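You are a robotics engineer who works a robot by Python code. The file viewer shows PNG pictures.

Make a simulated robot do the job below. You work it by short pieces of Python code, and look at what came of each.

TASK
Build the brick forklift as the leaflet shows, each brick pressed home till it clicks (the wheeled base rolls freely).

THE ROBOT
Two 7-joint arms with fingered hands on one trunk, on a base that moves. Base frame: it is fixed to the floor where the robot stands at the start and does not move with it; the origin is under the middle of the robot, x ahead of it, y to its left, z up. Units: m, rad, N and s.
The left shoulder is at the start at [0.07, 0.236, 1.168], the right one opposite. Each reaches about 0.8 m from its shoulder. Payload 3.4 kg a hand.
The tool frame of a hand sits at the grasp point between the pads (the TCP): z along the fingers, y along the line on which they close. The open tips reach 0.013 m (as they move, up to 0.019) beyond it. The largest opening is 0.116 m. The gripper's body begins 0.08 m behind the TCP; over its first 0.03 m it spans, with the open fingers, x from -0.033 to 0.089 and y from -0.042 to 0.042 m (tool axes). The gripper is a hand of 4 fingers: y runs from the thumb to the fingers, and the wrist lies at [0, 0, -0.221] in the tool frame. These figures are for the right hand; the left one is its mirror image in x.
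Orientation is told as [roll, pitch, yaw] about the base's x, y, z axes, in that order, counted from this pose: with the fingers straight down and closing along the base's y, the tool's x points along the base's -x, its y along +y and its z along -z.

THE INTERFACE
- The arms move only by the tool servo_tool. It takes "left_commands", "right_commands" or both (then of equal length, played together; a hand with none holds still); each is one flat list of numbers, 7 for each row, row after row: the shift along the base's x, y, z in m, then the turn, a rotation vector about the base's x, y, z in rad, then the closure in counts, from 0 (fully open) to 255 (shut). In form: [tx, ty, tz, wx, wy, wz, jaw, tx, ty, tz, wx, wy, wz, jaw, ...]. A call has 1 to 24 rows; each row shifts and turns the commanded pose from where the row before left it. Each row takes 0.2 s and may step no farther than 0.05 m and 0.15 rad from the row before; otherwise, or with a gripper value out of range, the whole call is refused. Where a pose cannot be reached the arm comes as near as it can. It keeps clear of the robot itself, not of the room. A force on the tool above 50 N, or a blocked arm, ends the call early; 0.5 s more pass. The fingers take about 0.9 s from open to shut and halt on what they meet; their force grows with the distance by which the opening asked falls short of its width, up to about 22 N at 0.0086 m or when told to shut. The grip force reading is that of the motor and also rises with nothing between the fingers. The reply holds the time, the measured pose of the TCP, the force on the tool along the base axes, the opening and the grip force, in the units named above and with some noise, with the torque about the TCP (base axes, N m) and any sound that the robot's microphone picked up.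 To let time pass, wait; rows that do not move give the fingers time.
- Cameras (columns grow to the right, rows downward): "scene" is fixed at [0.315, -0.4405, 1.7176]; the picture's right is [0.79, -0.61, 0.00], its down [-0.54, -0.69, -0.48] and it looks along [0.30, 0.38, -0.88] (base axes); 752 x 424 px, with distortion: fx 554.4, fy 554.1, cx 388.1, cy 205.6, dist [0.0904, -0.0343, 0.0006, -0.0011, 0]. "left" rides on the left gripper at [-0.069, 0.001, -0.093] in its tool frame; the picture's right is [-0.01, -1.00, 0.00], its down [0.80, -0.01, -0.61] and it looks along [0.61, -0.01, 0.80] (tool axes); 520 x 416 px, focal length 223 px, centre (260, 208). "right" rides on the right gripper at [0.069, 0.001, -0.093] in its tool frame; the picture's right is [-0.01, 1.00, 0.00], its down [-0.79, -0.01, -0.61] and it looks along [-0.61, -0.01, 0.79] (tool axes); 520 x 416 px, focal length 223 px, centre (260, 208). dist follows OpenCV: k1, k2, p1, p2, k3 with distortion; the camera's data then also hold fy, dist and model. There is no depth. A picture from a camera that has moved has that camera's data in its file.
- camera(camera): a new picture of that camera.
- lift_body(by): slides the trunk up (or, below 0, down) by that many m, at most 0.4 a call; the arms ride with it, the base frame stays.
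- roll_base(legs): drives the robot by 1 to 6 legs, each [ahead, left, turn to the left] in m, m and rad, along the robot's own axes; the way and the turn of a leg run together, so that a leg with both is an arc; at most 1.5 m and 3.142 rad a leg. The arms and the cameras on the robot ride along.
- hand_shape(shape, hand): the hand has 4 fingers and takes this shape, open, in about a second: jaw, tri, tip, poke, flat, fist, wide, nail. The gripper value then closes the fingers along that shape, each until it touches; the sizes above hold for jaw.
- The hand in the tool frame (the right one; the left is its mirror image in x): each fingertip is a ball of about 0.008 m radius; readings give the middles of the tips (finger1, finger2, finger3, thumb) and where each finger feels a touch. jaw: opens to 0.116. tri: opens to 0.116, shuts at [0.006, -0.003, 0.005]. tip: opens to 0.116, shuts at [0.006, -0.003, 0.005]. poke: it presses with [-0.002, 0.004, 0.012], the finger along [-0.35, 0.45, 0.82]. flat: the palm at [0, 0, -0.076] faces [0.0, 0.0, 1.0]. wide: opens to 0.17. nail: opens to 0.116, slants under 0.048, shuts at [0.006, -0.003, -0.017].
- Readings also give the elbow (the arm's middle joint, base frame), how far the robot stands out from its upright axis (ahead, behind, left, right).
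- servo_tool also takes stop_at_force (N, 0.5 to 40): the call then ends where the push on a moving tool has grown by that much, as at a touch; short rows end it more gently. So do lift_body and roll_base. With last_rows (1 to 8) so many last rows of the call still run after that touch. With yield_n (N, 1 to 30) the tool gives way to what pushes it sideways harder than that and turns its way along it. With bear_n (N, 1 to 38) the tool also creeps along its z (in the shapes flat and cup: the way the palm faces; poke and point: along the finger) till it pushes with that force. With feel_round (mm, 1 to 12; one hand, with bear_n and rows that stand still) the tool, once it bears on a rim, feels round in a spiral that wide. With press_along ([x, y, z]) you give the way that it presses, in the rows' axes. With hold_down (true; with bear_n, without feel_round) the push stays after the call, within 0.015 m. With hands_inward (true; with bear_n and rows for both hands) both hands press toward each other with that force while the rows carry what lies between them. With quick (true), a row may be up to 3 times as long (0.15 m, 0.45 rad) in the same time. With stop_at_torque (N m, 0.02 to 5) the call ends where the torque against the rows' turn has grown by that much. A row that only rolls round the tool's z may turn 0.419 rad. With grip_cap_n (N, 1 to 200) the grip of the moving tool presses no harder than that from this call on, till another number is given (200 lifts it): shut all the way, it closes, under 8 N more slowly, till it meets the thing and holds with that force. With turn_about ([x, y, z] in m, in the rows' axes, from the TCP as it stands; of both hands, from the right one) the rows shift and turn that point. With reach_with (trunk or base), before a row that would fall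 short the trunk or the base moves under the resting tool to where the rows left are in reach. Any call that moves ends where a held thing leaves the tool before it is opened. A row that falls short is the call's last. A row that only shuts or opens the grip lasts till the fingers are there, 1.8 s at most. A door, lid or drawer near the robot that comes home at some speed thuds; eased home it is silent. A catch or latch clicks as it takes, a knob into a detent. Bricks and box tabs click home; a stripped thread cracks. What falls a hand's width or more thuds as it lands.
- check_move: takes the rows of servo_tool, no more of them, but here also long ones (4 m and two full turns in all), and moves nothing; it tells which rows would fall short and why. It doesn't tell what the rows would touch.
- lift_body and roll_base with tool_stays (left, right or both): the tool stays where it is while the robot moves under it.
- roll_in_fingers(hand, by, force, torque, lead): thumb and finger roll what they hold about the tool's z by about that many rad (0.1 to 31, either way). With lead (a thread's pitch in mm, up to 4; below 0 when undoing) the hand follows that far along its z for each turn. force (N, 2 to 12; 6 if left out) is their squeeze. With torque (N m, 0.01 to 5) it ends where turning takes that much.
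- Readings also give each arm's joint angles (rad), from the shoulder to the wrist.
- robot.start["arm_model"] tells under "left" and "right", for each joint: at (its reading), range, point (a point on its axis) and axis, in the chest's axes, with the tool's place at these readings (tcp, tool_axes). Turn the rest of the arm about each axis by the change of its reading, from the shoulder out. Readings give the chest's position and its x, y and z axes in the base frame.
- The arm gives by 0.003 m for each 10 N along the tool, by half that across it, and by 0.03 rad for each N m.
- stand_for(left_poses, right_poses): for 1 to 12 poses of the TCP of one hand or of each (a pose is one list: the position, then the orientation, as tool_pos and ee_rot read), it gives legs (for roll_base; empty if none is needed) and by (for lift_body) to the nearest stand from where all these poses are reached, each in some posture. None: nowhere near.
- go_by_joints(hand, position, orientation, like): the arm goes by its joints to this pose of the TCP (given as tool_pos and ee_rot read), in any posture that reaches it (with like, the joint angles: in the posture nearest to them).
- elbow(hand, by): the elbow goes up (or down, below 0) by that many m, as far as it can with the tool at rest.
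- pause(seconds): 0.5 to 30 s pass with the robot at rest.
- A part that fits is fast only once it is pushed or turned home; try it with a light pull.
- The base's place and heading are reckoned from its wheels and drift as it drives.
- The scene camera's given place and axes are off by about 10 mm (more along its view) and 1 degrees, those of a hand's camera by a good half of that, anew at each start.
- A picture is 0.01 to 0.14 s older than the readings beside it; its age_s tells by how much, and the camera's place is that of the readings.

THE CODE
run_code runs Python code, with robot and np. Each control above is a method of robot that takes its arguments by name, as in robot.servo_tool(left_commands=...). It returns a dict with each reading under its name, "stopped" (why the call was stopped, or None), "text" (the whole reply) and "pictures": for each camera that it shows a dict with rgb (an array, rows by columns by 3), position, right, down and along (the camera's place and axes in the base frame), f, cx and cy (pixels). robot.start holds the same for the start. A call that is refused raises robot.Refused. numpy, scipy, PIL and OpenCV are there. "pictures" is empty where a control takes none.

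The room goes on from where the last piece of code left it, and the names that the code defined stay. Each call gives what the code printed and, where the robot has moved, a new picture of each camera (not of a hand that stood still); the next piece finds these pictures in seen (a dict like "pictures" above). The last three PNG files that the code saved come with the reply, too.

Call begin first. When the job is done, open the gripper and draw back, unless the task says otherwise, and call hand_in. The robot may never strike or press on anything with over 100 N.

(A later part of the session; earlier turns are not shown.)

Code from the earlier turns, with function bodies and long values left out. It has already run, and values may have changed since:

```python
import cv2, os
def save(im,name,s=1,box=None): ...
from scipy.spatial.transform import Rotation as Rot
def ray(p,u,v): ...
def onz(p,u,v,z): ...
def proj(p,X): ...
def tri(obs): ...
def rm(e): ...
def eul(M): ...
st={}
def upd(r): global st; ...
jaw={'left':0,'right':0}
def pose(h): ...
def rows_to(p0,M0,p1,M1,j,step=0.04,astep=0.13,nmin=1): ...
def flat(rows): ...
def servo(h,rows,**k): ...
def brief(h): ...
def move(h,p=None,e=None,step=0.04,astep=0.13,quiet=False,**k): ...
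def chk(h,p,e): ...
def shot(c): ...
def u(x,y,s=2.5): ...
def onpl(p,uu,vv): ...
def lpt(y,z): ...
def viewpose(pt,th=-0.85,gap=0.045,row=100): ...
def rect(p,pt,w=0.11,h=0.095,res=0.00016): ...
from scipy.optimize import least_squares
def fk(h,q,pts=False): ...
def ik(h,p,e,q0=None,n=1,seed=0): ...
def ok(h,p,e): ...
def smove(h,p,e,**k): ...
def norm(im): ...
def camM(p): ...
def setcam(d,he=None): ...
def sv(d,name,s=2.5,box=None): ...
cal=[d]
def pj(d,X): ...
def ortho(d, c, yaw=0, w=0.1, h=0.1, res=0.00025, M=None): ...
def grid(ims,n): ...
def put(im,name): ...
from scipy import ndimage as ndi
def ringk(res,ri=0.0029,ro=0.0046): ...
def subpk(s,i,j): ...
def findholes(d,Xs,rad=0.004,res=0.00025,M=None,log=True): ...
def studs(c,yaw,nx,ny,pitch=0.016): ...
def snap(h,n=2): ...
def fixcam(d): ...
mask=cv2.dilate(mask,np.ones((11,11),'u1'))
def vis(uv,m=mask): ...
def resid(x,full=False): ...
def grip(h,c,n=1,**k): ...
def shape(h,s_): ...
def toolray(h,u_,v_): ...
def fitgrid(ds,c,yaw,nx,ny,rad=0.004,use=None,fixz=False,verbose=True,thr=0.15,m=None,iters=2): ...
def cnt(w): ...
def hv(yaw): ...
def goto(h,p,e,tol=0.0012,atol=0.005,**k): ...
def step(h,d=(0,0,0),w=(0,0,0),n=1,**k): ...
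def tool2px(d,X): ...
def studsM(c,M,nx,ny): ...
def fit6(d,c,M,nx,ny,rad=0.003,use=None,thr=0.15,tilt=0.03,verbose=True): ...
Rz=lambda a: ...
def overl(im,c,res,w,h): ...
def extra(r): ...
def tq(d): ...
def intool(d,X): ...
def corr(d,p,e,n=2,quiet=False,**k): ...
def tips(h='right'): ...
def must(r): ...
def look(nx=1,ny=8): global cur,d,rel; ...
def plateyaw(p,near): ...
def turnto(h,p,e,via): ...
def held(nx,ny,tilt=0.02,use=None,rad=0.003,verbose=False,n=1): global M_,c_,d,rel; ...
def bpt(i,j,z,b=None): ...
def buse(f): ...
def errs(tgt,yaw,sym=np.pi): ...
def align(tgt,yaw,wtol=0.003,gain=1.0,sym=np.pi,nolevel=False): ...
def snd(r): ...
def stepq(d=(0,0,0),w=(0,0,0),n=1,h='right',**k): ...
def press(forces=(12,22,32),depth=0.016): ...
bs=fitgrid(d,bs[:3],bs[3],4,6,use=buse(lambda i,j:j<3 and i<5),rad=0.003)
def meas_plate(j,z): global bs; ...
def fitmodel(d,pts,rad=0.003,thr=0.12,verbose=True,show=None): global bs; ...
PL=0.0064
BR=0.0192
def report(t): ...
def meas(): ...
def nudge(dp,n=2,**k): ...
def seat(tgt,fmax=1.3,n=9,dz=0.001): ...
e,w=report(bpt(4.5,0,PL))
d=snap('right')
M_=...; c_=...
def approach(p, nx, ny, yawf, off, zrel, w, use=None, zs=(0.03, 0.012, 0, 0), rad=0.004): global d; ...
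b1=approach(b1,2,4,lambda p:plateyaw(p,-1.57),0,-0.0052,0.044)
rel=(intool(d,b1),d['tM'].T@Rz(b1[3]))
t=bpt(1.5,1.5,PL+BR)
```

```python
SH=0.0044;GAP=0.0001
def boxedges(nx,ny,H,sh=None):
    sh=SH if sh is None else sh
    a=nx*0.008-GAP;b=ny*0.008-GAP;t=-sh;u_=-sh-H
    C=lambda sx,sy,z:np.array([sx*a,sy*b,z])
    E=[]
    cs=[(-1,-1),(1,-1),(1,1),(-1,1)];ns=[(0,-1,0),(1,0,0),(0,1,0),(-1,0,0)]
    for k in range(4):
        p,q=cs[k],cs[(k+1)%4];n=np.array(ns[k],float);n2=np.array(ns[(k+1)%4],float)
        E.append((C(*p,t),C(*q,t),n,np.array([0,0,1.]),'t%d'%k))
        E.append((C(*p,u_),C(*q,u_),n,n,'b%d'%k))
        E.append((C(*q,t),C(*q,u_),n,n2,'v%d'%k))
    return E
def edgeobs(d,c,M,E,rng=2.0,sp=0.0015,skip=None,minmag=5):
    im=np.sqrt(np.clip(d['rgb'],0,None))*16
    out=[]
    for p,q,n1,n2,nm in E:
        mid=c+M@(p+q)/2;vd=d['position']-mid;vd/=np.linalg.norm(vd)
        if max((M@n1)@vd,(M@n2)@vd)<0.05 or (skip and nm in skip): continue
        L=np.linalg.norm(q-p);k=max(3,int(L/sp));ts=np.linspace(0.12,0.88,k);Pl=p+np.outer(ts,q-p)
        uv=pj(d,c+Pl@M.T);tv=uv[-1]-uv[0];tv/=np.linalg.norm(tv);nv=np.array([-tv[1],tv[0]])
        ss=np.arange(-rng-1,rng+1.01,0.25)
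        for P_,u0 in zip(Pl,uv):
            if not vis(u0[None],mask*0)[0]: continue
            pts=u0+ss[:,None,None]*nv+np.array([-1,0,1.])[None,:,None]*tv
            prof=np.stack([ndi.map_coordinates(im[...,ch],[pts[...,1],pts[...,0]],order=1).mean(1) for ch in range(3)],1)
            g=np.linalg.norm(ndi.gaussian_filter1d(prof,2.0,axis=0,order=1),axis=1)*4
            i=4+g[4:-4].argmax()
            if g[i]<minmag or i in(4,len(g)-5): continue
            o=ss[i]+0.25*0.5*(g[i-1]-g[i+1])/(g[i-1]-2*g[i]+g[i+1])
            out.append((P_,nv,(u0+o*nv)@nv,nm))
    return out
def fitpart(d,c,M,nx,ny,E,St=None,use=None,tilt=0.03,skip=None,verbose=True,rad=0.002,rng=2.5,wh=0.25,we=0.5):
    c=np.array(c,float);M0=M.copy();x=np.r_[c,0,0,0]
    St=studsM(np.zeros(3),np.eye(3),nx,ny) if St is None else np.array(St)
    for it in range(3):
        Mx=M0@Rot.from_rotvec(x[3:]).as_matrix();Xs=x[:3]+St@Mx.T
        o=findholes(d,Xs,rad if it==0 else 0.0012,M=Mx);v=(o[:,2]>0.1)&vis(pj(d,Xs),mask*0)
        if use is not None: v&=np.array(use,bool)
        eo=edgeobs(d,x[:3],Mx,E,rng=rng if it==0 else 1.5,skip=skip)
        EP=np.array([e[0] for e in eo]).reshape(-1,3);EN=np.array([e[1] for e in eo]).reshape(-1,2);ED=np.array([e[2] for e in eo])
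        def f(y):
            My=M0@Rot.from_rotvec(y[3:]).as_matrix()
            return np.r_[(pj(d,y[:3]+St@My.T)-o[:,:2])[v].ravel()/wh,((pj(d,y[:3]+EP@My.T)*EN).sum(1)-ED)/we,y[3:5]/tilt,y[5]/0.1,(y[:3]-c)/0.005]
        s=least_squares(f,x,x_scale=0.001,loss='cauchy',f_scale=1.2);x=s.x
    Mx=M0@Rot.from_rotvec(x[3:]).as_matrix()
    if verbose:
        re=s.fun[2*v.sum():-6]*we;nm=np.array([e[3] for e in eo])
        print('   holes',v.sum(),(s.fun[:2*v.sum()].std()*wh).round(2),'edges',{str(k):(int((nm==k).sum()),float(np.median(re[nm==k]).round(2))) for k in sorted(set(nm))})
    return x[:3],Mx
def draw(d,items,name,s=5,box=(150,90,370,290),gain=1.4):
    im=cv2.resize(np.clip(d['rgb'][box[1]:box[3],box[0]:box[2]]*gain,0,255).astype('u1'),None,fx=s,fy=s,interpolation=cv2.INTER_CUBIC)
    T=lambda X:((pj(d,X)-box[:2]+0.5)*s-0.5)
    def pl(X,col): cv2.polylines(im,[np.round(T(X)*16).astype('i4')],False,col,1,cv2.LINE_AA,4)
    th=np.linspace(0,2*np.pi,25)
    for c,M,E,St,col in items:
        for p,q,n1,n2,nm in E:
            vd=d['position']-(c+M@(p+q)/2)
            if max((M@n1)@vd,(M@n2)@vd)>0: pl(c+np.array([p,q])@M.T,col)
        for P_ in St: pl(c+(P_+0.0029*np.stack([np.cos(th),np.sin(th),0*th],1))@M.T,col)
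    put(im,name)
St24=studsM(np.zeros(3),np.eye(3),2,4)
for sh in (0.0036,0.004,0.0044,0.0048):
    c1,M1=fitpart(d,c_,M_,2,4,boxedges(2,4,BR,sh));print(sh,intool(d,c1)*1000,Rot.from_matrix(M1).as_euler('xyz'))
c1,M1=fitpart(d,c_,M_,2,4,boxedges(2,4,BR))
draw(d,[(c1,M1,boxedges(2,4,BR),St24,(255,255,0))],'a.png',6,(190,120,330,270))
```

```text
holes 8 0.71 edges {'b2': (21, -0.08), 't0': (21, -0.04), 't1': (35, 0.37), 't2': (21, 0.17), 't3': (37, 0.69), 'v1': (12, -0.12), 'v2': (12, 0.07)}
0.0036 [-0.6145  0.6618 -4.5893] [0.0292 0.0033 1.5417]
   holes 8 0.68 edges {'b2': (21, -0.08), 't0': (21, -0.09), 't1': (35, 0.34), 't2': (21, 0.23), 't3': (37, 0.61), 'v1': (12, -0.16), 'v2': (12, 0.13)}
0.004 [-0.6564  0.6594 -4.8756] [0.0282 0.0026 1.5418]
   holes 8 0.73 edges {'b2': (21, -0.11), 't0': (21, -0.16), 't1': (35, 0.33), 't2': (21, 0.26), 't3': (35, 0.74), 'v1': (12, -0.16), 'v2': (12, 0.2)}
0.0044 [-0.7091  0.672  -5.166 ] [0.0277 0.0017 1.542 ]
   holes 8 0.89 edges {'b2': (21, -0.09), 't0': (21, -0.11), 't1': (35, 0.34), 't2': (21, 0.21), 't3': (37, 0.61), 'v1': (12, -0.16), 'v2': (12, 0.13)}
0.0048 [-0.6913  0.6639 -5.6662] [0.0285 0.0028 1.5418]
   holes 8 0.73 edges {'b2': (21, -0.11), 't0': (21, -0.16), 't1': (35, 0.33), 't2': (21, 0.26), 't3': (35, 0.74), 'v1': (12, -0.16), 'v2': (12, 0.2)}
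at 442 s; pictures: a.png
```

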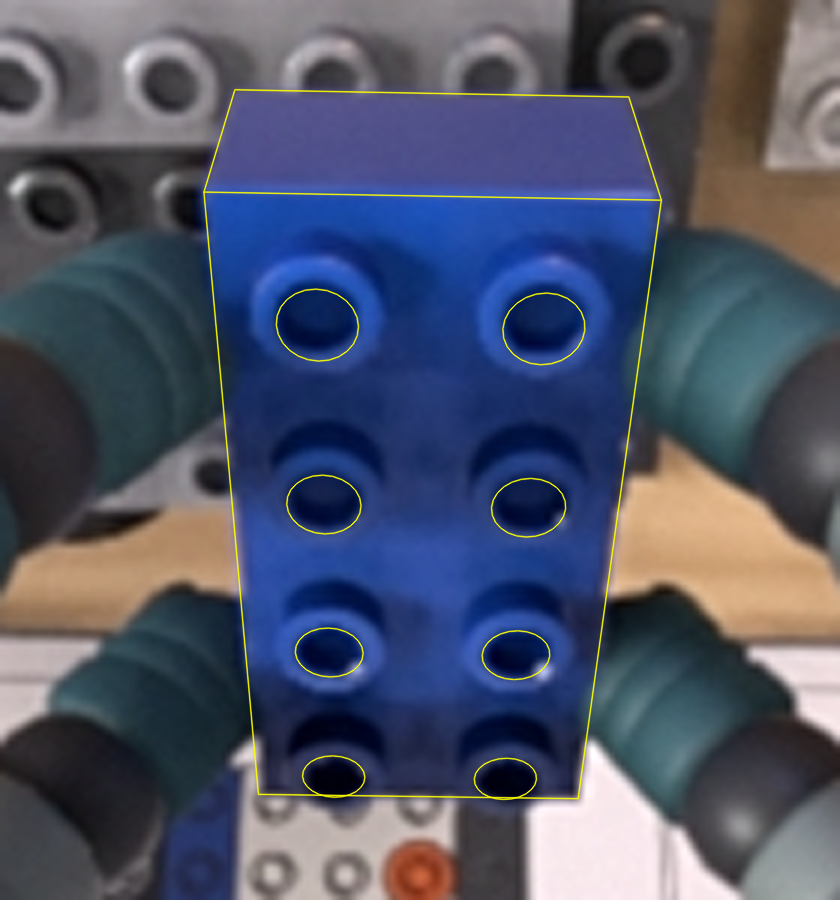

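```python
def dimfit(ds,c,M,nx,ny,H,freetilt=True,useholes=True):
    x=np.r_[c,0,0,0,0.0001,0.0044,H]
    St=studsM(np.zeros(3),np.eye(3),nx,ny)
    for it in range(3):
        Mx=M@Rot.from_rotvec(x[3:6]).as_matrix();O=[]
        for d_ in ds:
            o=findholes(d_,x[:3]+St@Mx.T,0.0015,M=Mx)
            global GAP
            g0=GAP;GAP=x[6];E=boxedges(nx,ny,x[8],x[7]);GAP=g0
            eo=edgeobs(d_,x[:3],Mx,E,rng=2.0)
            EP=np.array([e[0] for e in eo]);nm=[e[3] for e in eo]
            O.append((o,EP,np.array([e[1] for e in eo]),np.array([e[2] for e in eo]),nm))
        xo=x.copy()
        def f(y):
            My=M@Rot.from_rotvec(y[3:6]).as_matrix();out=[]
            for d_,(o,EP,EN,ED,nm) in zip(ds,O):
                Q=EP*np.array([(nx*0.008-y[6])/(nx*0.008-xo[6]),(ny*0.008-y[6])/(ny*0.008-xo[6]),1]);Q[:,2]=-y[7]+(EP[:,2]+xo[7])*y[8]/xo[8]
                out+=[(pj(d_,y[:3]+St@My.T)-o[:,:2]).ravel()/0.25,((pj(d_,y[:3]+Q@My.T)*EN).sum(1)-ED)/0.4]
            return np.r_[np.concatenate(out),y[3:5]/(0.1 if freetilt else 0.002),(y[8]-H)/0.002]
        s=least_squares(f,x,x_scale=0.001,loss='cauchy',f_scale=1.5);x=s.x
    print((x*1000).round(2),np.median(np.abs(s.fun)).round(2));return x
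x=dimfit([d],c1,M1,2,4,BR)
for k in (1,3,7,11,14,18,20):
    w_=fitgrid(cal[k] if 1 else 0,[0.664,-0.1172,0.811],-0.035,3,4,verbose=False)
    x=dimfit([cal[k]],w_[:3],Rz(w_[3]),3,4,PL,False)
```

```text
[ 684.92 -194.16  893.12   10.67    0.8    -0.06    0.78    3.58   18.27] 0.63
[ 664.26 -117.12  811.23   -0.03   12.21    0.93    0.08    4.29    6.4 ] 0.24
[ 663.51 -116.36  810.72   -9.97    0.2     0.33    0.12    4.05    5.46] 0.22
[ 664.05 -117.53  809.55    0.95   -1.4     1.51   -0.07    4.76    0.11] 0.17
[ 664.02 -117.02  811.1    14.18   19.23    8.03    0.05    4.53    0.01] 0.22
[ 664.55 -118.47  811.01    0.1    -0.81    0.45   -0.08    5.21    6.4 ] 0.18
[ 665.11 -116.21  811.94    1.06   11.75    2.6     0.      4.7     0.17] 0.22
[ 663.42 -115.54  810.32   -6.51    0.14   -0.06    0.03    4.12    5.89] 0.24
at 442 s; pictures: none, as the robot has not moved
```

```python
GAM=1.0
def edgeobs(d,c,M,E,rng=2.0,sp=0.0015,skip=None,minmag=4):
    im=(np.clip(d['rgb'],0,None)/100)**GAM*100/GAM
    out=[]
    for p,q,n1,n2,nm in E:
        mid=c+M@(p+q)/2;vd=d['position']-mid;vd/=np.linalg.norm(vd)
        if max((M@n1)@vd,(M@n2)@vd)<0.05 or (skip and nm in skip): continue
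        L=np.linalg.norm(q-p);k=max(3,int(L/sp));ts=np.linspace(0.12,0.88,k);Pl=p+np.outer(ts,q-p)
        uv=pj(d,c+Pl@M.T);tv=uv[-1]-uv[0];tv/=np.linalg.norm(tv);nv=np.array([-tv[1],tv[0]])
        ss=np.arange(-rng-1,rng+1.01,0.25)
        for P_,u0 in zip(Pl,uv):
            if not vis(u0[None],mask*0)[0]: continue
            pts=u0+ss[:,None,None]*nv+np.array([-1,0,1.])[None,:,None]*tv
            prof=np.stack([ndi.map_coordinates(im[...,ch],[pts[...,1],pts[...,0]],order=1).mean(1) for ch in range(3)],1)
            g=np.linalg.norm(ndi.gaussian_filter1d(prof,2.0,axis=0,order=1),axis=1)*4
            i=4+g[4:-4].argmax()
            if g[i]<minmag or i in(4,len(g)-5): continue
            o=ss[i]+0.25*0.5*(g[i-1]-g[i+1])/(g[i-1]-2*g[i]+g[i+1])
            out.append((P_,nv,(u0+o*nv)@nv,nm))
    return out
def findholes(d,Xs,rad=0.004,res=0.00025,M=None):
    out=[];K=ringk(res)
    for X_ in Xs:
        im,W=ortho(d,X_,w=2*rad+0.012,h=2*rad+0.012,res=res,M=M)
        g=np.clip(im.mean(2),1,None)
        g=(np.log(g+10) if HLOG else g/(g.mean()+10)).astype('f4');s=cv2.filter2D(g,-1,K);n=s.shape[0];m=int(rad/res);c=n//2
        sub=s[c-m:c+m+1,c-m:c+m+1];i,j=np.unravel_index(sub.argmax(),sub.shape);i+=c-m;j+=c-m
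        fi,fj=subpk(s,i,j)
        Xw=W[0,0]+(W[1,0]-W[0,0])*fi+(W[0,1]-W[0,0])*fj
        out.append(np.r_[pj(d,Xw),s[i,j]])
    return np.array(out)
HLOG=True
d=snap('right',6)
for GAM in (1.0,2.2):
    x=dimfit([d],c1,M1,2,4,BR)
    c2,M2=fitpart(d,c1,M1,2,4,boxedges(2,4,BR),wh=5);print('edges only',intool(d,c2)*1000,Rot.from_matrix(M2).as_euler('xyz'))
GAM=1.0
im,_=ortho(d,c2,M=M2,w=0.04,h=0.072,res=0.00008);put(im*1.8,'a.png')
```

```text
[ 685.59 -194.18  892.37  -12.07    0.51    2.88    0.45    4.26   18.38] 0.72
   holes 8 0.42 edges {'b2': (21, 0.08), 't0': (21, -0.05), 't1': (37, 0.23), 't2': (18, -0.14), 't3': (36, 0.28), 'v1': (12, -0.25), 'v2': (12, 0.15)}
edges only [-0.5108  0.8417 -4.9394] [0.0083 0.0162 1.5419]
[ 686.13 -194.2   891.69  -25.09   -3.53    4.92    0.24    4.41   18.85] 0.43
   holes 8 0.28 edges {'b2': (20, 0.06), 't0': (18, 0.08), 't1': (30, -0.03), 't2': (21, 0.06), 't3': (32, 0.05), 'v1': (12, -0.02), 'v2': (12, 0.16)}
edges only [-0.4445  0.7904 -4.9931] [0.0007 0.0032 1.5462]
at 442 s; pictures: a.png
```

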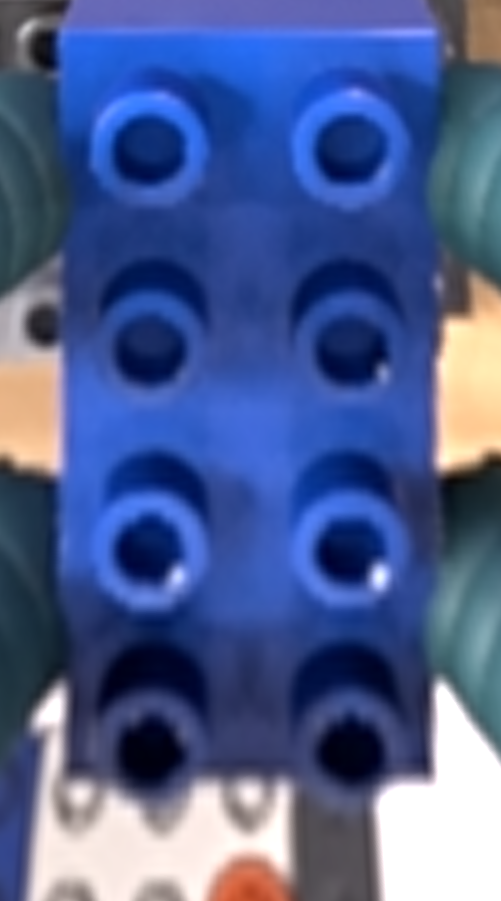

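```python
GAM=2.2
PART={}
def held2(n=2,verbose=False,**k):
    global d,c_,M_,rel
    d=snap('right',n);kw=dict(PART);kw.update(k)
    c_,M_=fitpart(d,tq(d)+d['tM']@rel[0],d['tM']@rel[1],verbose=verbose,**kw);rel=(intool(d,c_),d['tM'].T@M_)
    Mt=Rz(np.arctan2(M_[1,0],M_[0,0]))
    print('   held',c_,'tilt',Rot.from_matrix(M_@Mt.T).as_rotvec()[:2],'in tool',(rel[0]*1000).round(2))
rel=(intool(d,c2),d['tM'].T@M2)
PART=dict(nx=2,ny=4,E=boxedges(2,4,BR),wh=0.4,we=0.4,tilt=0.015)
MP=[(i,0,PL) for i in range(3,9)]+[(0,0,0),(5,1,0),(4,1,0)]
def meas(v=False):
    held2(verbose=v);fitmodel(d,MP)
YOFF=np.pi/2;SYM=np.pi
def hover(tgt,hs=(0.014,),h=0.0068,n=5,**k):
    for z in hs:
        meas();report(tgt());align(tgt()+[0,0,z],bs[3]+YOFF,sym=SYM,**k)
    for i in range(n):
        meas(i==0);e,w=report(tgt()+[0,0,h])
        if np.abs(e[:2]).max()<0.0005 and abs(e[2])<0.0009 and abs(w[2])<0.007 and np.abs(w[:2]).max()<0.012: return
        align(tgt()+[0,0,h],bs[3]+YOFF,gain=0.8,wtol=0.005,sym=SYM,**k)
    meas();report(tgt()+[0,0,h])
T=lambda:bpt(1.5,1.5,PL+BR)
hover(T)
draw(d,[(c_,M_,PART['E'],St24,(255,255,0)),(np.zeros(3),np.eye(3),[],[bpt(*p) for p in MP],(0,255,0))],'a.png',4,(20,60,380,280))
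```

```text
held [ 0.6866 -0.1942  0.8911] tilt [-0.0001  0.0003] in tool [-0.43  0.76 -5.02]
   model [ 0.6863 -0.2117  0.8362 -0.0048] n 9 / 9 rms 0.15
ERR mm [ -0.14  -1.52 -29.31] mrad [ 0.1 -0.3 19.2]
   holes 8 0.23 edges {'b2': (21, -0.03), 't0': (21, 0.15), 't1': (32, -0.07), 't2': (21, 0.1), 't3': (33, -0.06), 'v1': (12, 0.04), 'v2': (8, 0.09)}
   held [ 0.6866 -0.1968  0.8762] tilt [ 0.0014 -0.002 ] in tool [-0.28  0.74 -5.37]
   model [ 0.6871 -0.2121  0.8357 -0.005 ] n 8 / 9 rms 0.09
ERR mm [ 0.55  0.69 -8.18] mrad [-1.4  2.  -1. ]
   held [ 0.6874 -0.196   0.8688] tilt [ 0.0024 -0.0027] in tool [-0.32  0.72 -5.3 ]
   model [ 0.6874 -0.2125  0.8363 -0.0056] n 8 / 9 rms 0.17
ERR mm [ 0.08 -0.45 -0.08] mrad [-2.4  2.7  0.2]
at 445 s; pictures: scene, right, a.png
```

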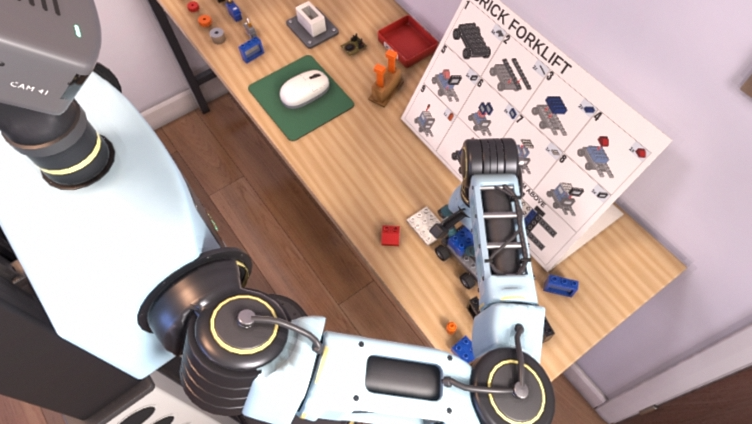

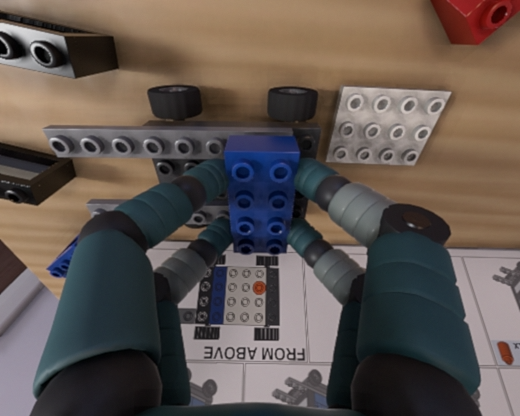

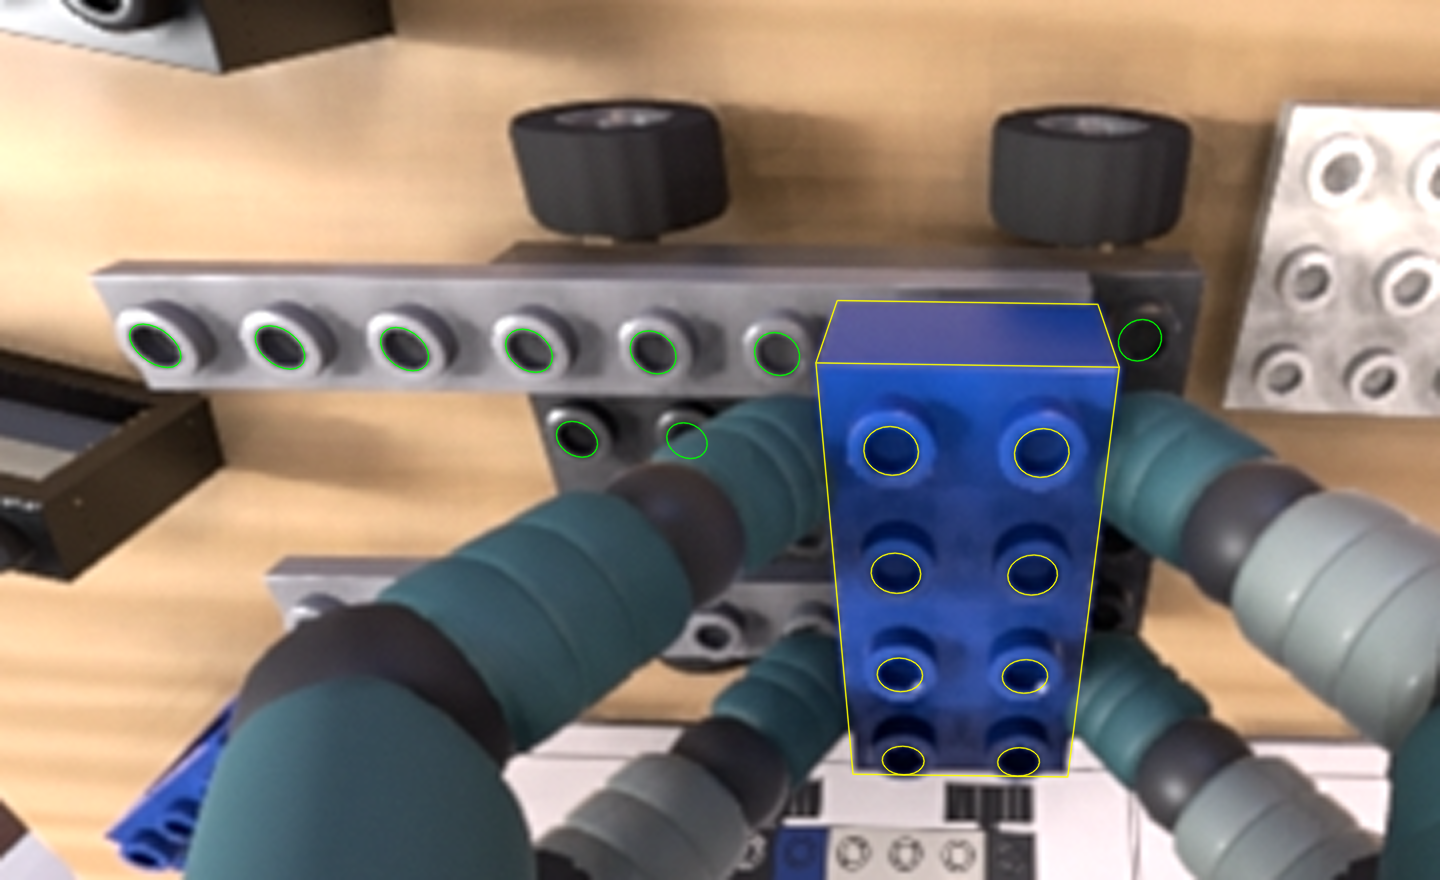

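```python
seat(T,fmax=3)
e,w=errs(T(),bs[3]+YOFF,SYM)
if np.abs(e[:2]).max()<0.0008:
    r=stepq(n=8,bear_n=8);meas();report(T())
```

```text
F [ 0.27  0.23 -0.49] M [0.03, 0.0, 0.02] [] []
   held [ 0.6874 -0.1966  0.8678] tilt [ 0.0087 -0.0091] in tool [-0.26  0.47 -5.34]
   model [ 0.6872 -0.2117  0.8364 -0.0055] n 7 / 9 rms 0.08
ERR mm [-0.12  0.91 -5.87] mrad [-8.7  9.1 -3.5]
F [0.09 0.12 0.14] M [0.0, -0.01, -0.01] [] []
   held [ 0.6873 -0.1966  0.8654] tilt [ 0.0096 -0.0099] in tool [-0.3   0.4  -5.23]
   model [ 0.6875 -0.2121  0.8354 -0.0046] n 7 / 9 rms 0.09
ERR mm [ 0.21  0.53 -4.36] mrad [-9.5  9.9 -3.7]
F [-0.37  0.16  3.13] M [0.01, 0.07, -0.03] [] []
   held [ 0.6877 -0.1969  0.8651] tilt [ 0.0145 -0.006 ] in tool [-0.4   0.26 -5.33]
   model [ 0.6874 -0.2122  0.8355 -0.0049] n 7 / 9 rms 0.08
ERR mm [-0.19  0.7  -4.  ] mrad [-14.5   6.1  -4. ]
right p=[ 0.6871 -0.1978  0.8605] e=[ 0.002 -0.005  0.007] F=[-0.6, -0.4, 8.1] M=[0.02, 0.02, -0.04] w=0.0273 g=16.0 ['right_mean force: [0.06, 0.06, 6.43]']
   held [ 0.687  -0.1966  0.8658] tilt [ 0.0122 -0.0127] in tool [-0.36  0.27 -5.68]
   model [ 0.6867 -0.2128  0.837   0.002 ] n 7 / 9 rms 0.09
ERR mm [-0.35 -0.19 -3.22] mrad [-12.2  12.6   0.8]
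at 450 s; pictures: scene, right
```

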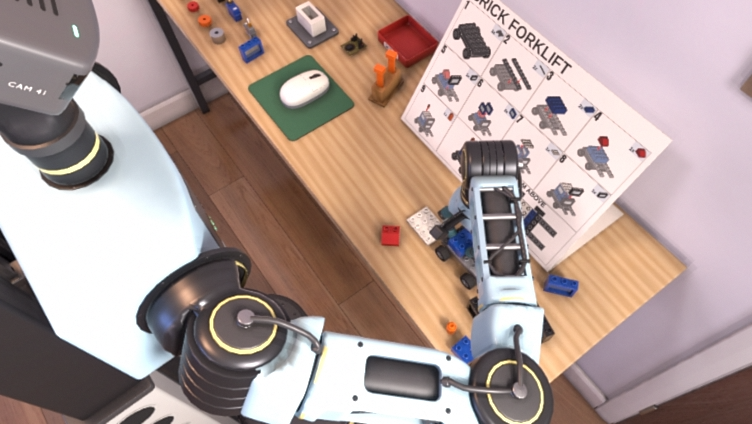

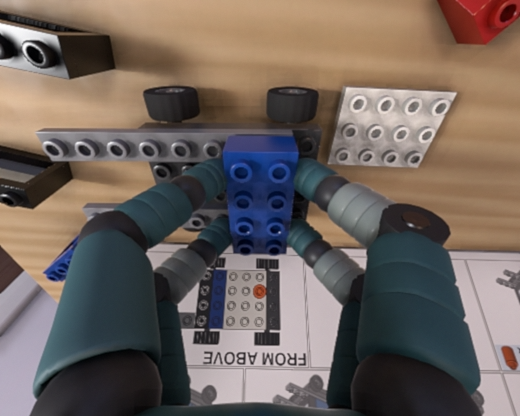

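```python
def pressheld(fs=(13,18)):
    for f in fs:
        r=stepq(n=8,bear_n=f,grip_cap_n=200);ck='click' in r['text']
        meas();report(T())
        if ck or r['stopped']: return ck
        if abs(rel[0][2]-z0)>0.002: print('slipping');return False
    return False
z0=rel[0][2];print(pressheld())
```

```text
right p=[ 0.6869 -0.1966  0.8548] e=[ 0.002 -0.005  0.007] F=[1.3, 0.1, 10.7] M=[-0.01, 0.0, 0.03] w=0.028 g=21.9 ['right_mean force: [0.49, -0.04, 9.67]', 'heard: click']
   held [ 0.6872 -0.1955  0.8611] tilt [ 0.007  -0.0068] in tool [-0.43  0.35 -5.73]
   model [ 0.6869 -0.2118  0.8354  0.0011] n 7 / 9 rms 0.09
ERR mm [-0.34 -0.28 -0.08] mrad [-7.   6.7  0.9]
True
at 452 s; pictures: scene, right
```

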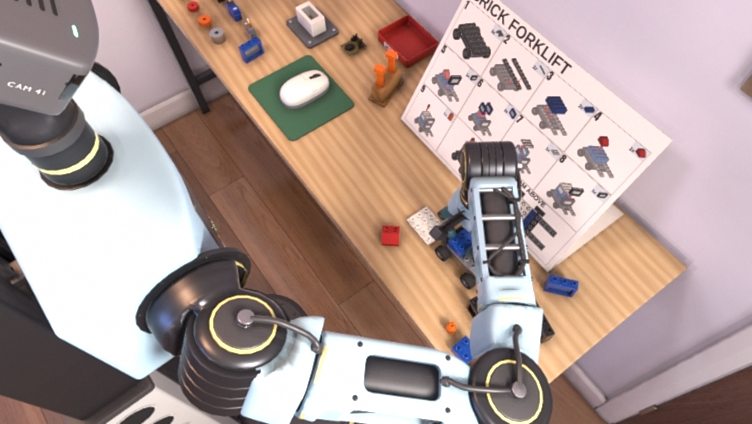

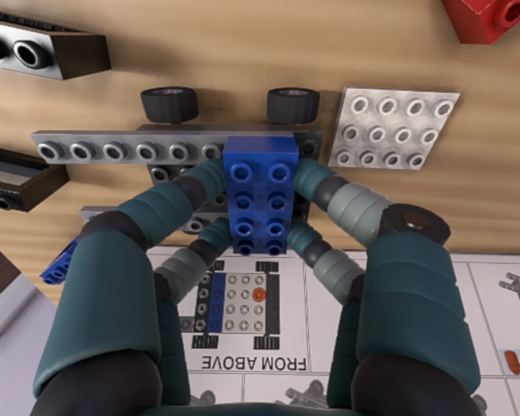

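```python
def release(w,up=0.04):
    F=st['right_wrist_force'][2]
    if F>2: stepq([0,0,min(0.007,(F-1)*0.0003)],n=2)
    grip('right',cnt(w),3,grip_cap_n=200)
    must(stepq([0,0,up],n=int(up/0.005)))
release(0.044)
jaw['right']=cnt(0.08)
must(smove('right',[0.62,-0.30,0.91],[0,0,-1.57],quiet=True))
goto('right',[0.55,-0.345,0.89],[0,0,-3.10])
d=snap('right');print(st['right_joint angles'],st['right_elbow'])
c=[0.58,-0.33,0.8237]
put(overl(ortho(d,c,w=0.14,h=0.16,res=0.0002)[0]*1.3,c,0.0002,0.14,0.16),'a.png')
```

```text
right p=[ 0.6869 -0.1971  0.8549] e=[ 0.002 -0.005  0.007] F=[0.5, 0.1, 5.5] M=[0.01, -0.02, -0.04] w=0.0278 g=21.7 []
right p=[ 0.6875 -0.1967  0.8942] e=[ 0.002 -0.003  0.007] F=[0.3, 0.9, 0.0] M=[0.0, 0.0, 0.03] w=0.0439 g=0.0 []
right p=[ 0.5495 -0.3458  0.8893] e=[-0.002  0.    -3.103] F=[0.0, 0.5, 0.2] M=[-0.02, 0.01, -0.03] w=0.0793 g=0.0
[0.846, 1.665, -1.082, 2.328, 1.456, -1.356, 2.225] [0.3018, -0.5125, 1.1773]
at 465 s; pictures: scene, right, a.png
```

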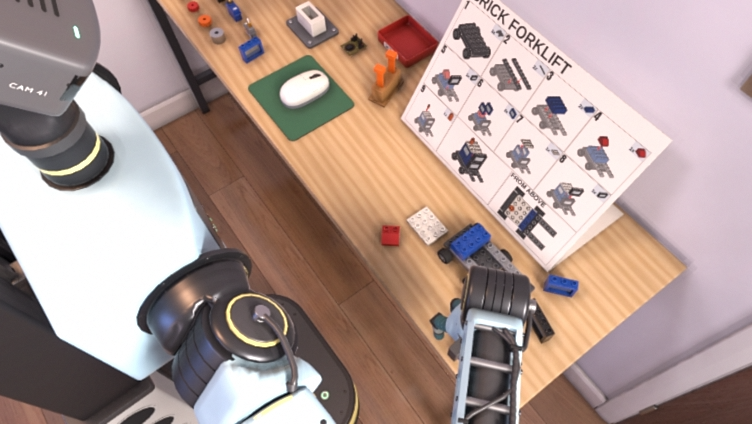

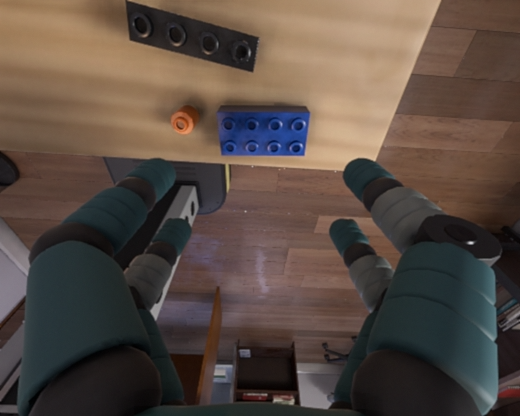

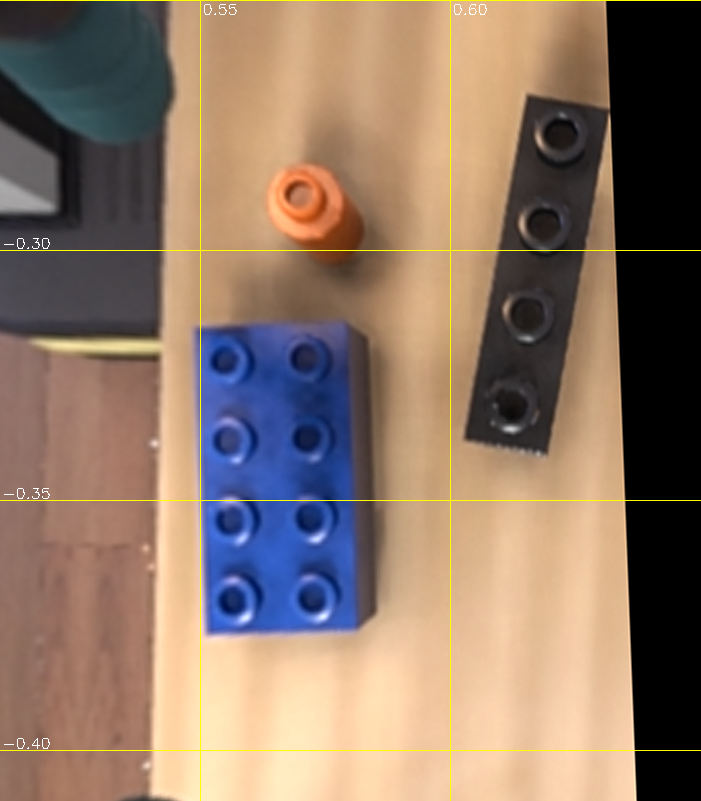

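```python
b2=fitgrid(d,[0.5645,-0.3457,0.8237],0.02,2,4)
k1=fitgrid(d,[0.618,-0.3085,0.843],-0.17,1,4)
def findone(d,p,rad=0.003):
    o=findholes(d,[np.array(p[:3])],rad)[0];return onz(d,o[0],o[1],p[2])
og=findone(d,[0.570,-0.2888,0.8237]);print(og)
def approach1(p,yw,off,zrel,w,zs=(0.025,0.01,0,0)):
    global d
    jaw['right']=cnt(w);g=p+off*hv(yw)
    must(smove('right',[g[0],g[1],max(p[2]+zrel+0.045,0.875)],[0,0,yw],quiet=True));upd(robot.pause(seconds=0.5))
    d=snap('right');p=findone(d,p,0.004);print(p)
    for z in zs:
        g=p+off*hv(yw);corr(d,[g[0],g[1],p[2]+zrel+z],[0,0,yw],quiet=True)
        d=snap('right');q=findone(d,p);print('   ',q,'in tool',(intool(d,q)*1000).round(2),st['right_wrist_force'])
        if np.linalg.norm(q-p)<0.003: p=q
    return p
og=approach1(og,-1.135,-0.019,-0.007,0.023,zs=(0.025,0.012))
```

```text
fit [ 0.5636 -0.3459  0.8242  0.034 ] n [8] rms px 0.05
fit [ 0.6172 -0.309   0.8444 -0.1782] n [4] rms px 0.14
[ 0.5693 -0.2886  0.8237]
[ 0.5702 -0.288   0.8237]
    [ 0.5708 -0.2875  0.8237] in tool [-18.81  -0.06  17.74] [-0.4, 0.2, -0.6]
    [ 0.5704 -0.2876  0.8237] in tool [-19.33   0.01   5.19] [0.6, -0.3, 0.6]
at 473 s; pictures: scene, right
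```

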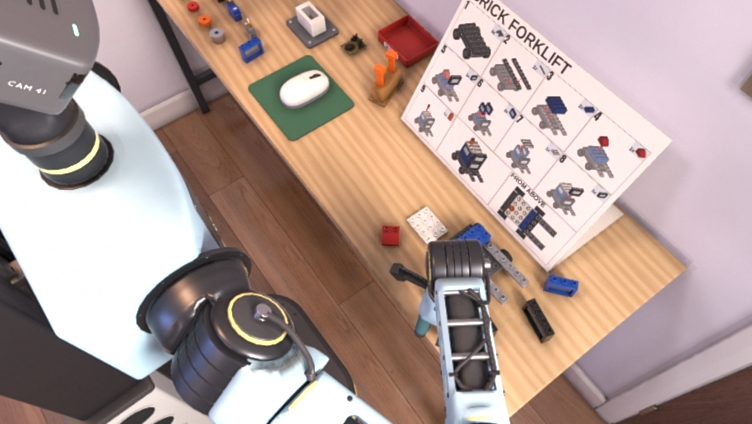

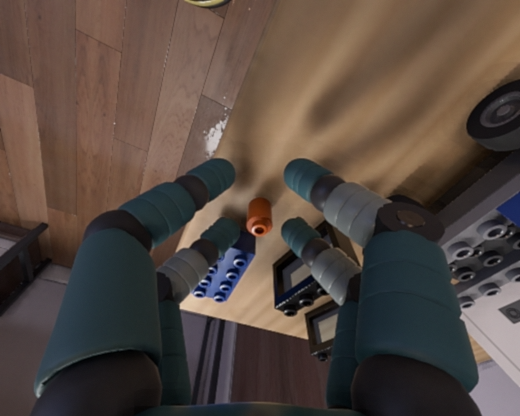

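```python
yw=-1.135
for z in (0.0,0.0):
    g=og-0.019*hv(yw);corr(d,[g[0],g[1],og[2]-0.007+z],[0,0,yw],quiet=True)
    d=snap('right');og=findone(d,og);print(og,intool(d,og)*1000,extra(upd(robot.pause(seconds=0.5))))
jaw['right']=cnt(0.007)
r=must(step('right',n=6,grip_cap_n=5));print(tips())
must(step('right',[0,0,0.005],n=3))
d=snap('right');sv(d,'a.png',5,(190,140,330,300))
```

```text
[ 0.5704 -0.2884  0.8237] [-18.5934  -0.5059  -6.885 ] ['right_mean force: [-0.11, -0.23, -0.01]']
[ 0.5707 -0.2889  0.8237] [-19.2902  -0.0224  -7.2101] ['right_mean force: [-0.07, -0.18, -0.02]']
right p=[ 0.5624 -0.2719  0.8165] e=[-0.002  0.003 -1.134] F=[0.2, -1.1, -0.3] M=[0.0, 0.04, -0.02] w=0.0111 g=5.2 ['right_mean force: [0.08, -0.02, -0.02]', 'right_touch: [-, [-0.019, 0.0065, 0.0036], [-0.0171, -0.0081, 0.0038], -]']
tips y [  7.8  13.3 -14.4  -8.5] z [1.6 3.4 4.6 3.3]
right p=[ 0.5631 -0.2709  0.8215] e=[-0.002  0.003 -1.134] F=[-0.2, 0.0, -1.1] M=[0.03, 0.0, -0.04] w=0.0111 g=4.8 ['right_touch: [-, [-0.0193, 0.0067, 0.0042], [-0.018, -0.0075, 0.0029], -]']
at 480 s; pictures: scene, right, a.png
```

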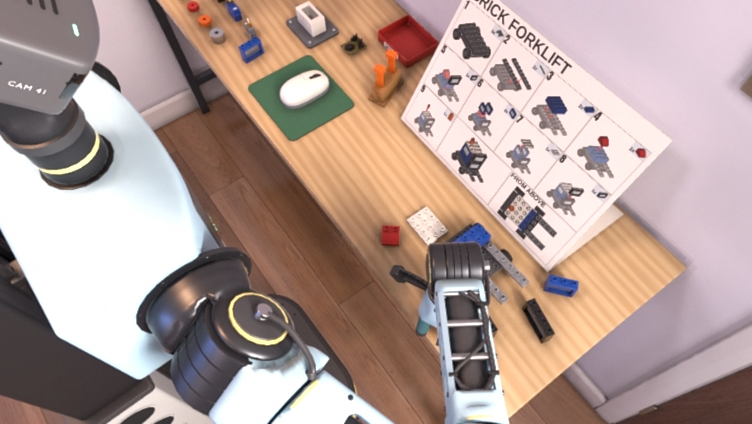

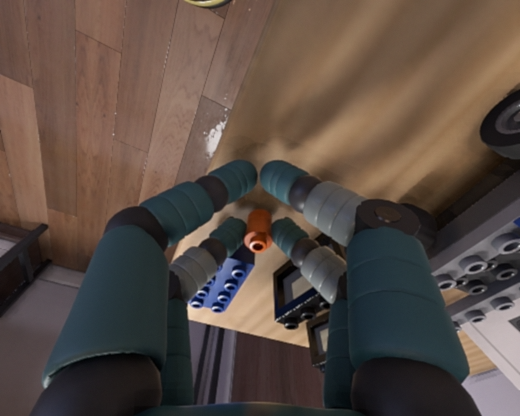

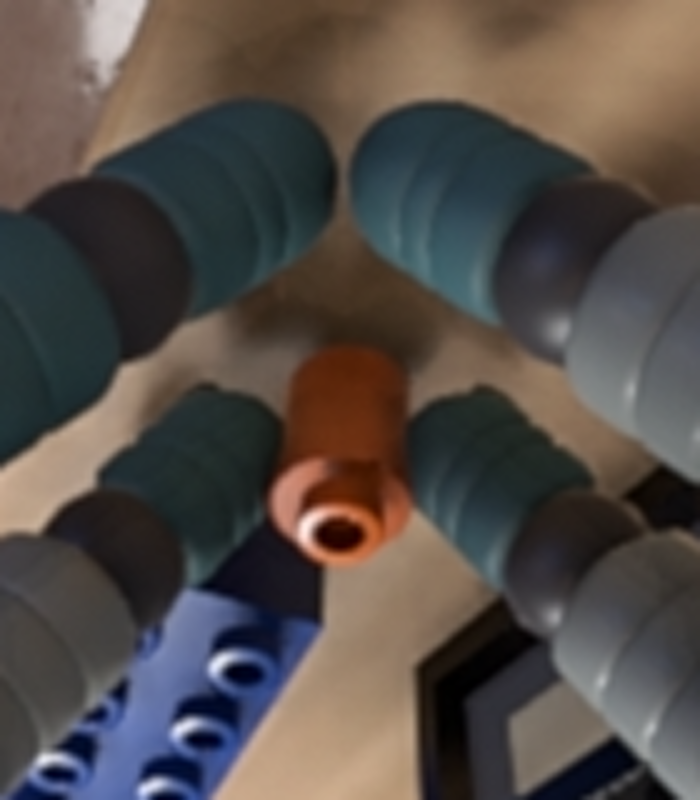

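```python
must(stepq([0.006,0.10,0.002],n=12))
stepq([0,0,-0.011],n=11,stop_at_force=2)
release(0.026)
d=snap('right');og=findone(d,[0.5767,-0.1889,0.8237],0.005);print(og)
jaw['right']=cnt(0.076)
must(smove('right',[0.56,-0.28,0.90],[0,0,-2.0],quiet=True))
b2=approach(b2,2,4,lambda p:p[3]-np.pi,0.019,-0.0052,0.076)
```

```text
right p=[ 0.5693 -0.1707  0.8247] e=[-0.002  0.001 -1.134] F=[-1.1, -0.4, -0.7] M=[-0.02, -0.01, 0.01] w=0.0111 g=5.2 []
STOPPED stopped in row 11 (right hand): the force on the tool changed by as much as was asked; the commanded pose now lies on the row's line, as far along as the tool got
right p=[ 0.568  -0.1704  0.8159] e=[-0.002  0.001 -1.134] F=[-0.6, 0.7, 1.2] M=[-0.03, -0.01, -0.02] w=0.0112 g=4.6 []
right p=[ 0.5677 -0.1715  0.8569] e=[-0.001  0.003 -1.134] F=[-0.3, 0.1, 0.3] M=[-0.01, 0.05, 0.04] w=0.0262 g=0.1 []
[ 0.5764 -0.1872  0.8237]
fit [ 0.5638 -0.3452  0.8244  0.0318] n [8] rms px 0.17
    [ 0.5649 -0.3458  0.8238  0.0342] in tool [18.79  0.63 25.67] dyaw 0.0036 [-0.6, 0.5, 0.2]
    [ 0.5641 -0.345   0.8245  0.0402] in tool [18.67 -0.73  6.66] dyaw 0.0066 [-0.2, 0.2, 0.0]
    [ 0.5642 -0.3449  0.824   0.0411] in tool [19.28  0.09 -5.55] dyaw -0.0024 [0.4, -0.7, 0.6]
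    [ 0.5637 -0.345   0.8235  0.0385] in tool [18.74  1.   -5.6 ] dyaw -0.003 [0.7, -0.2, 0.5]
at 501 s; pictures: scene, right
```

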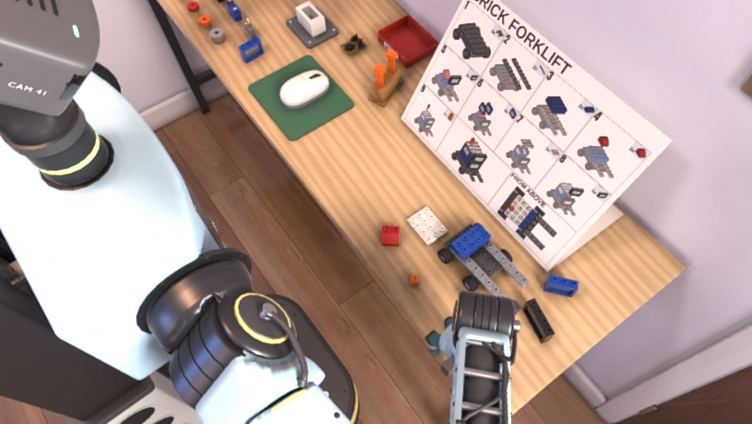

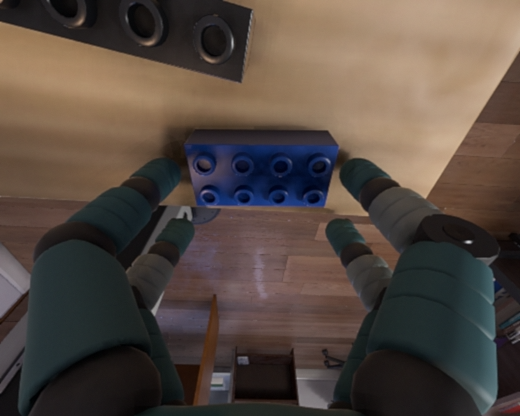

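```python
rel=(intool(d,b2),d['tM'].T@Rz(b2[3]))
PART=dict(nx=2,ny=4,E=boxedges(2,4,BR),wh=0.4,we=0.4,tilt=0.03)
jaw['right']=cnt(0.055)
must(step('right',n=7,grip_cap_n=12));print(tips());held2(verbose=True)
must(stepq([0,0,0.008],n=3));held2(verbose=True)
must(stepq([0,0,0.06],n=8));held2(verbose=True)
draw(d,[(c_,M_,PART['E'],St24,(255,255,0))],'a.png',5,(130,90,390,270))
```

```text
right p=[ 0.5453 -0.3457  0.8177] e=[ 0.004 -0.002 -3.1  ] F=[0.5, -0.8, -0.8] M=[-0.03, 0.0, 0.01] w=0.0553 g=2.3 ['right_mean force: [0.02, 0.14, 0.13]', 'right_touch: [[0.0187, 0.0331, 0.0049], -, -, [0.0184, -0.0297, 0.0053]]']
tips y [ 40.1  31.7 -33.5 -35.7] z [4.5 4.6 5.5 4.9]
   holes 8 0.47 edges {'b1': (42, 0.09), 't0': (12, -0.14), 't1': (42, 0.11), 't2': (19, 0.04), 't3': (42, 0.1), 'v0': (12, -0.03), 'v1': (7, 0.4)}
   held [ 0.5633 -0.3459  0.8229] tilt [ 0.0077 -0.0168] in tool [18.23  1.89 -4.95]
right p=[ 0.5447 -0.346   0.8255] e=[ 0.004 -0.004 -3.1  ] F=[-0.4, 0.4, 0.6] M=[-0.05, 0.0, -0.01] w=0.055 g=1.0 []
   holes 8 0.43 edges {'b1': (20, 0.23), 't0': (11, -0.15), 't1': (42, 0.08), 't2': (19, -0.11), 't3': (42, 0.13), 'v0': (12, -0.06), 'v1': (3, -0.22)}
   held [ 0.5624 -0.346   0.8308] tilt [ 0.0085 -0.0097] in tool [18.23  1.76 -4.83]
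right p=[ 0.545  -0.3464  0.8858] e=[ 0.004 -0.002 -3.1  ] F=[0.2, 1.1, -0.3] M=[0.01, 0.0, -0.01] w=0.0554 g=0.9 []
   holes 8 0.49 edges {'b1': (42, 0.08), 't0': (13, -0.05), 't1': (40, 0.26), 't2': (15, 0.04), 't3': (42, 0.01), 'v0': (12, -0.04), 'v1': (12, 0.16)}
   held [ 0.5634 -0.3468  0.8915] tilt [ 0.0029 -0.009 ] in tool [18.23  1.89 -5.19]
at 507 s; pictures: scene, right, a.png
```

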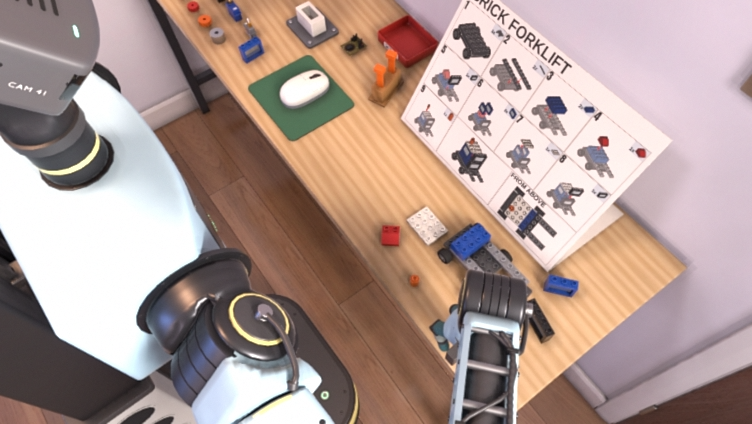

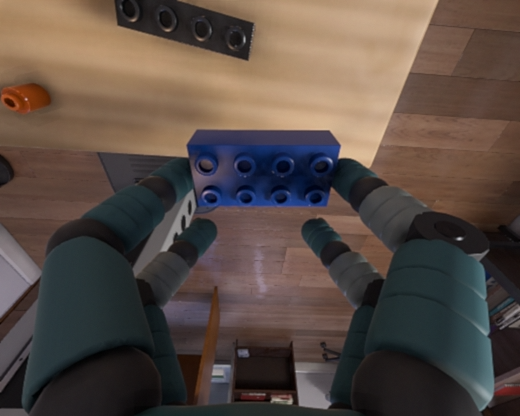

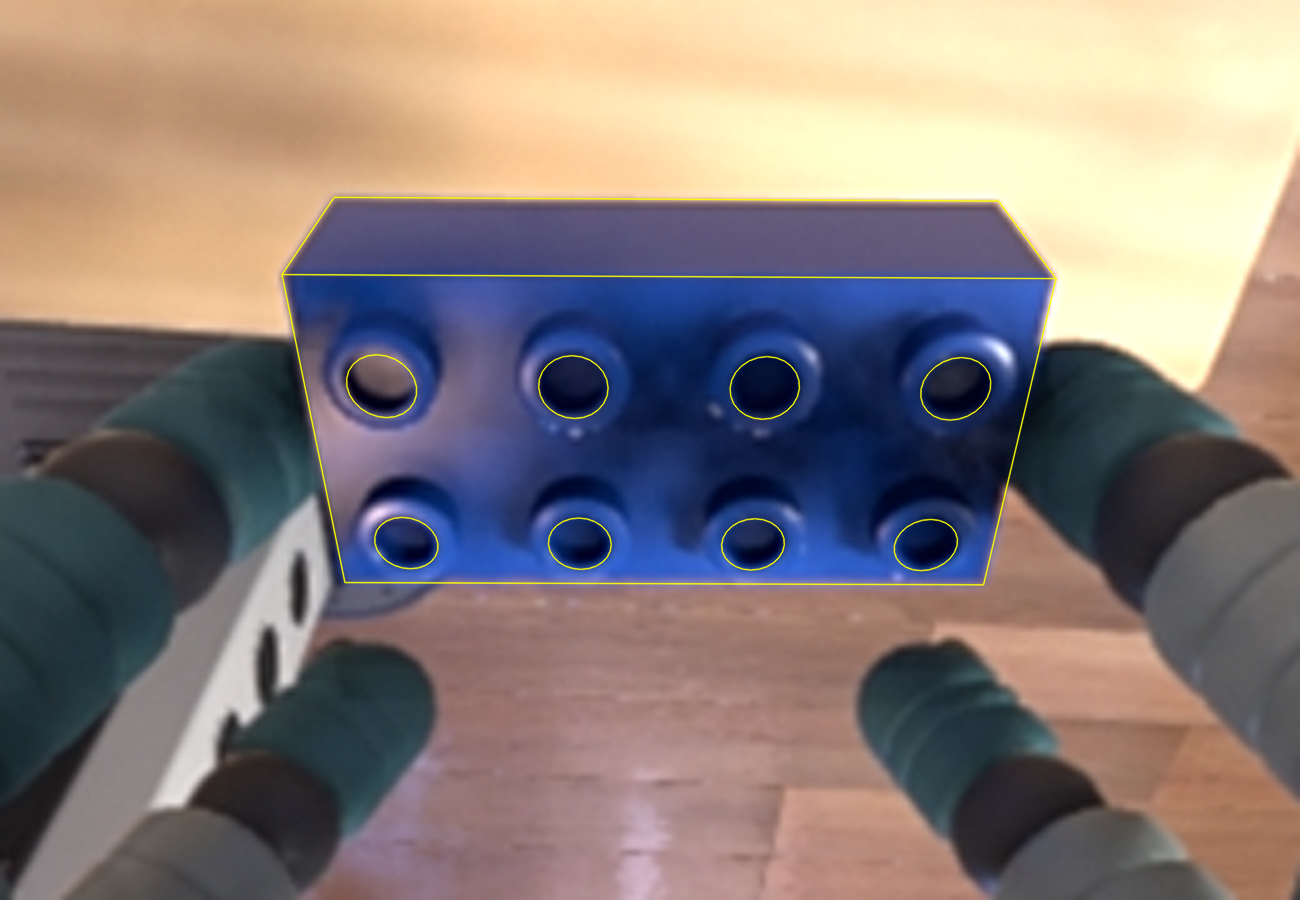

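```python
jaw['right']=cnt(0.051)
must(stepq([0.04,0.02,0.008],n=6));print(tips());held2()
T=lambda:bpt(3.5,1.5,PL+BR)
t=T();yw=bs[3]-np.pi/2;g=t+0.0185*hv(yw)
must(smove('right',[g[0]-0.0019,g[1]-0.001,0.892],[0,0,yw],step=0.015,astep=0.08,quiet=True));upd(robot.pause(seconds=0.5))
MP=[(i,j,PL+BR) for i in (1,2) for j in range(4)]+[(0,j,0) for j in range(4)]
meas(True);report(T())
draw(d,[(c_,M_,PART['E'],St24,(255,255,0)),(np.zeros(3),np.eye(3),[],[bpt(*p) for p in MP],(0,255,0))],'a.png',4,(110,0,410,280))
```

```text
right p=[ 0.5833 -0.3248  0.8941] e=[-0.003 -0.001 -3.102] F=[-0.5, 0.3, -0.7] M=[-0.02, 0.02, 0.0] w=0.0504 g=2.8 []
tips y [ 39.4  24.3 -24.9 -35.7] z [5.2 3.1 3.6 4.9]
   held [ 0.6019 -0.3256  0.8993] tilt [0.0145 0.0013] in tool [18.43  2.16 -5.4 ]
right p=[ 0.6857 -0.2471  0.8915] e=[-0.004 -0.001 -1.57 ] F=[-0.7, 0.6, 0.3] M=[-0.01, 0.0, 0.02] w=0.0497 g=3.3 ['right_touch: [[0.0188, 0.0339, 0.0054], -, -, [0.0192, -0.0302, 0.0055]]']
   holes 8 0.32 edges {'b1': (42, 0.16), 't0': (21, -0.14), 't1': (31, 0.09), 't2': (21, -0.11), 't3': (38, 0.29), 'v0': (12, -0.03), 'v1': (12, 0.07)}
   held [ 0.6875 -0.2289  0.8954] tilt [0.0087 0.0022] in tool [18.26  1.8  -4.76]
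   model [ 0.6897 -0.2081  0.8346 -0.0537] n 2 / 12 rms 0.04
ERR mm [  1.4    4.87 -35.21] mrad [ -8.7  -2.  -50.3]
at 514 s; pictures: scene, right, a.png
```

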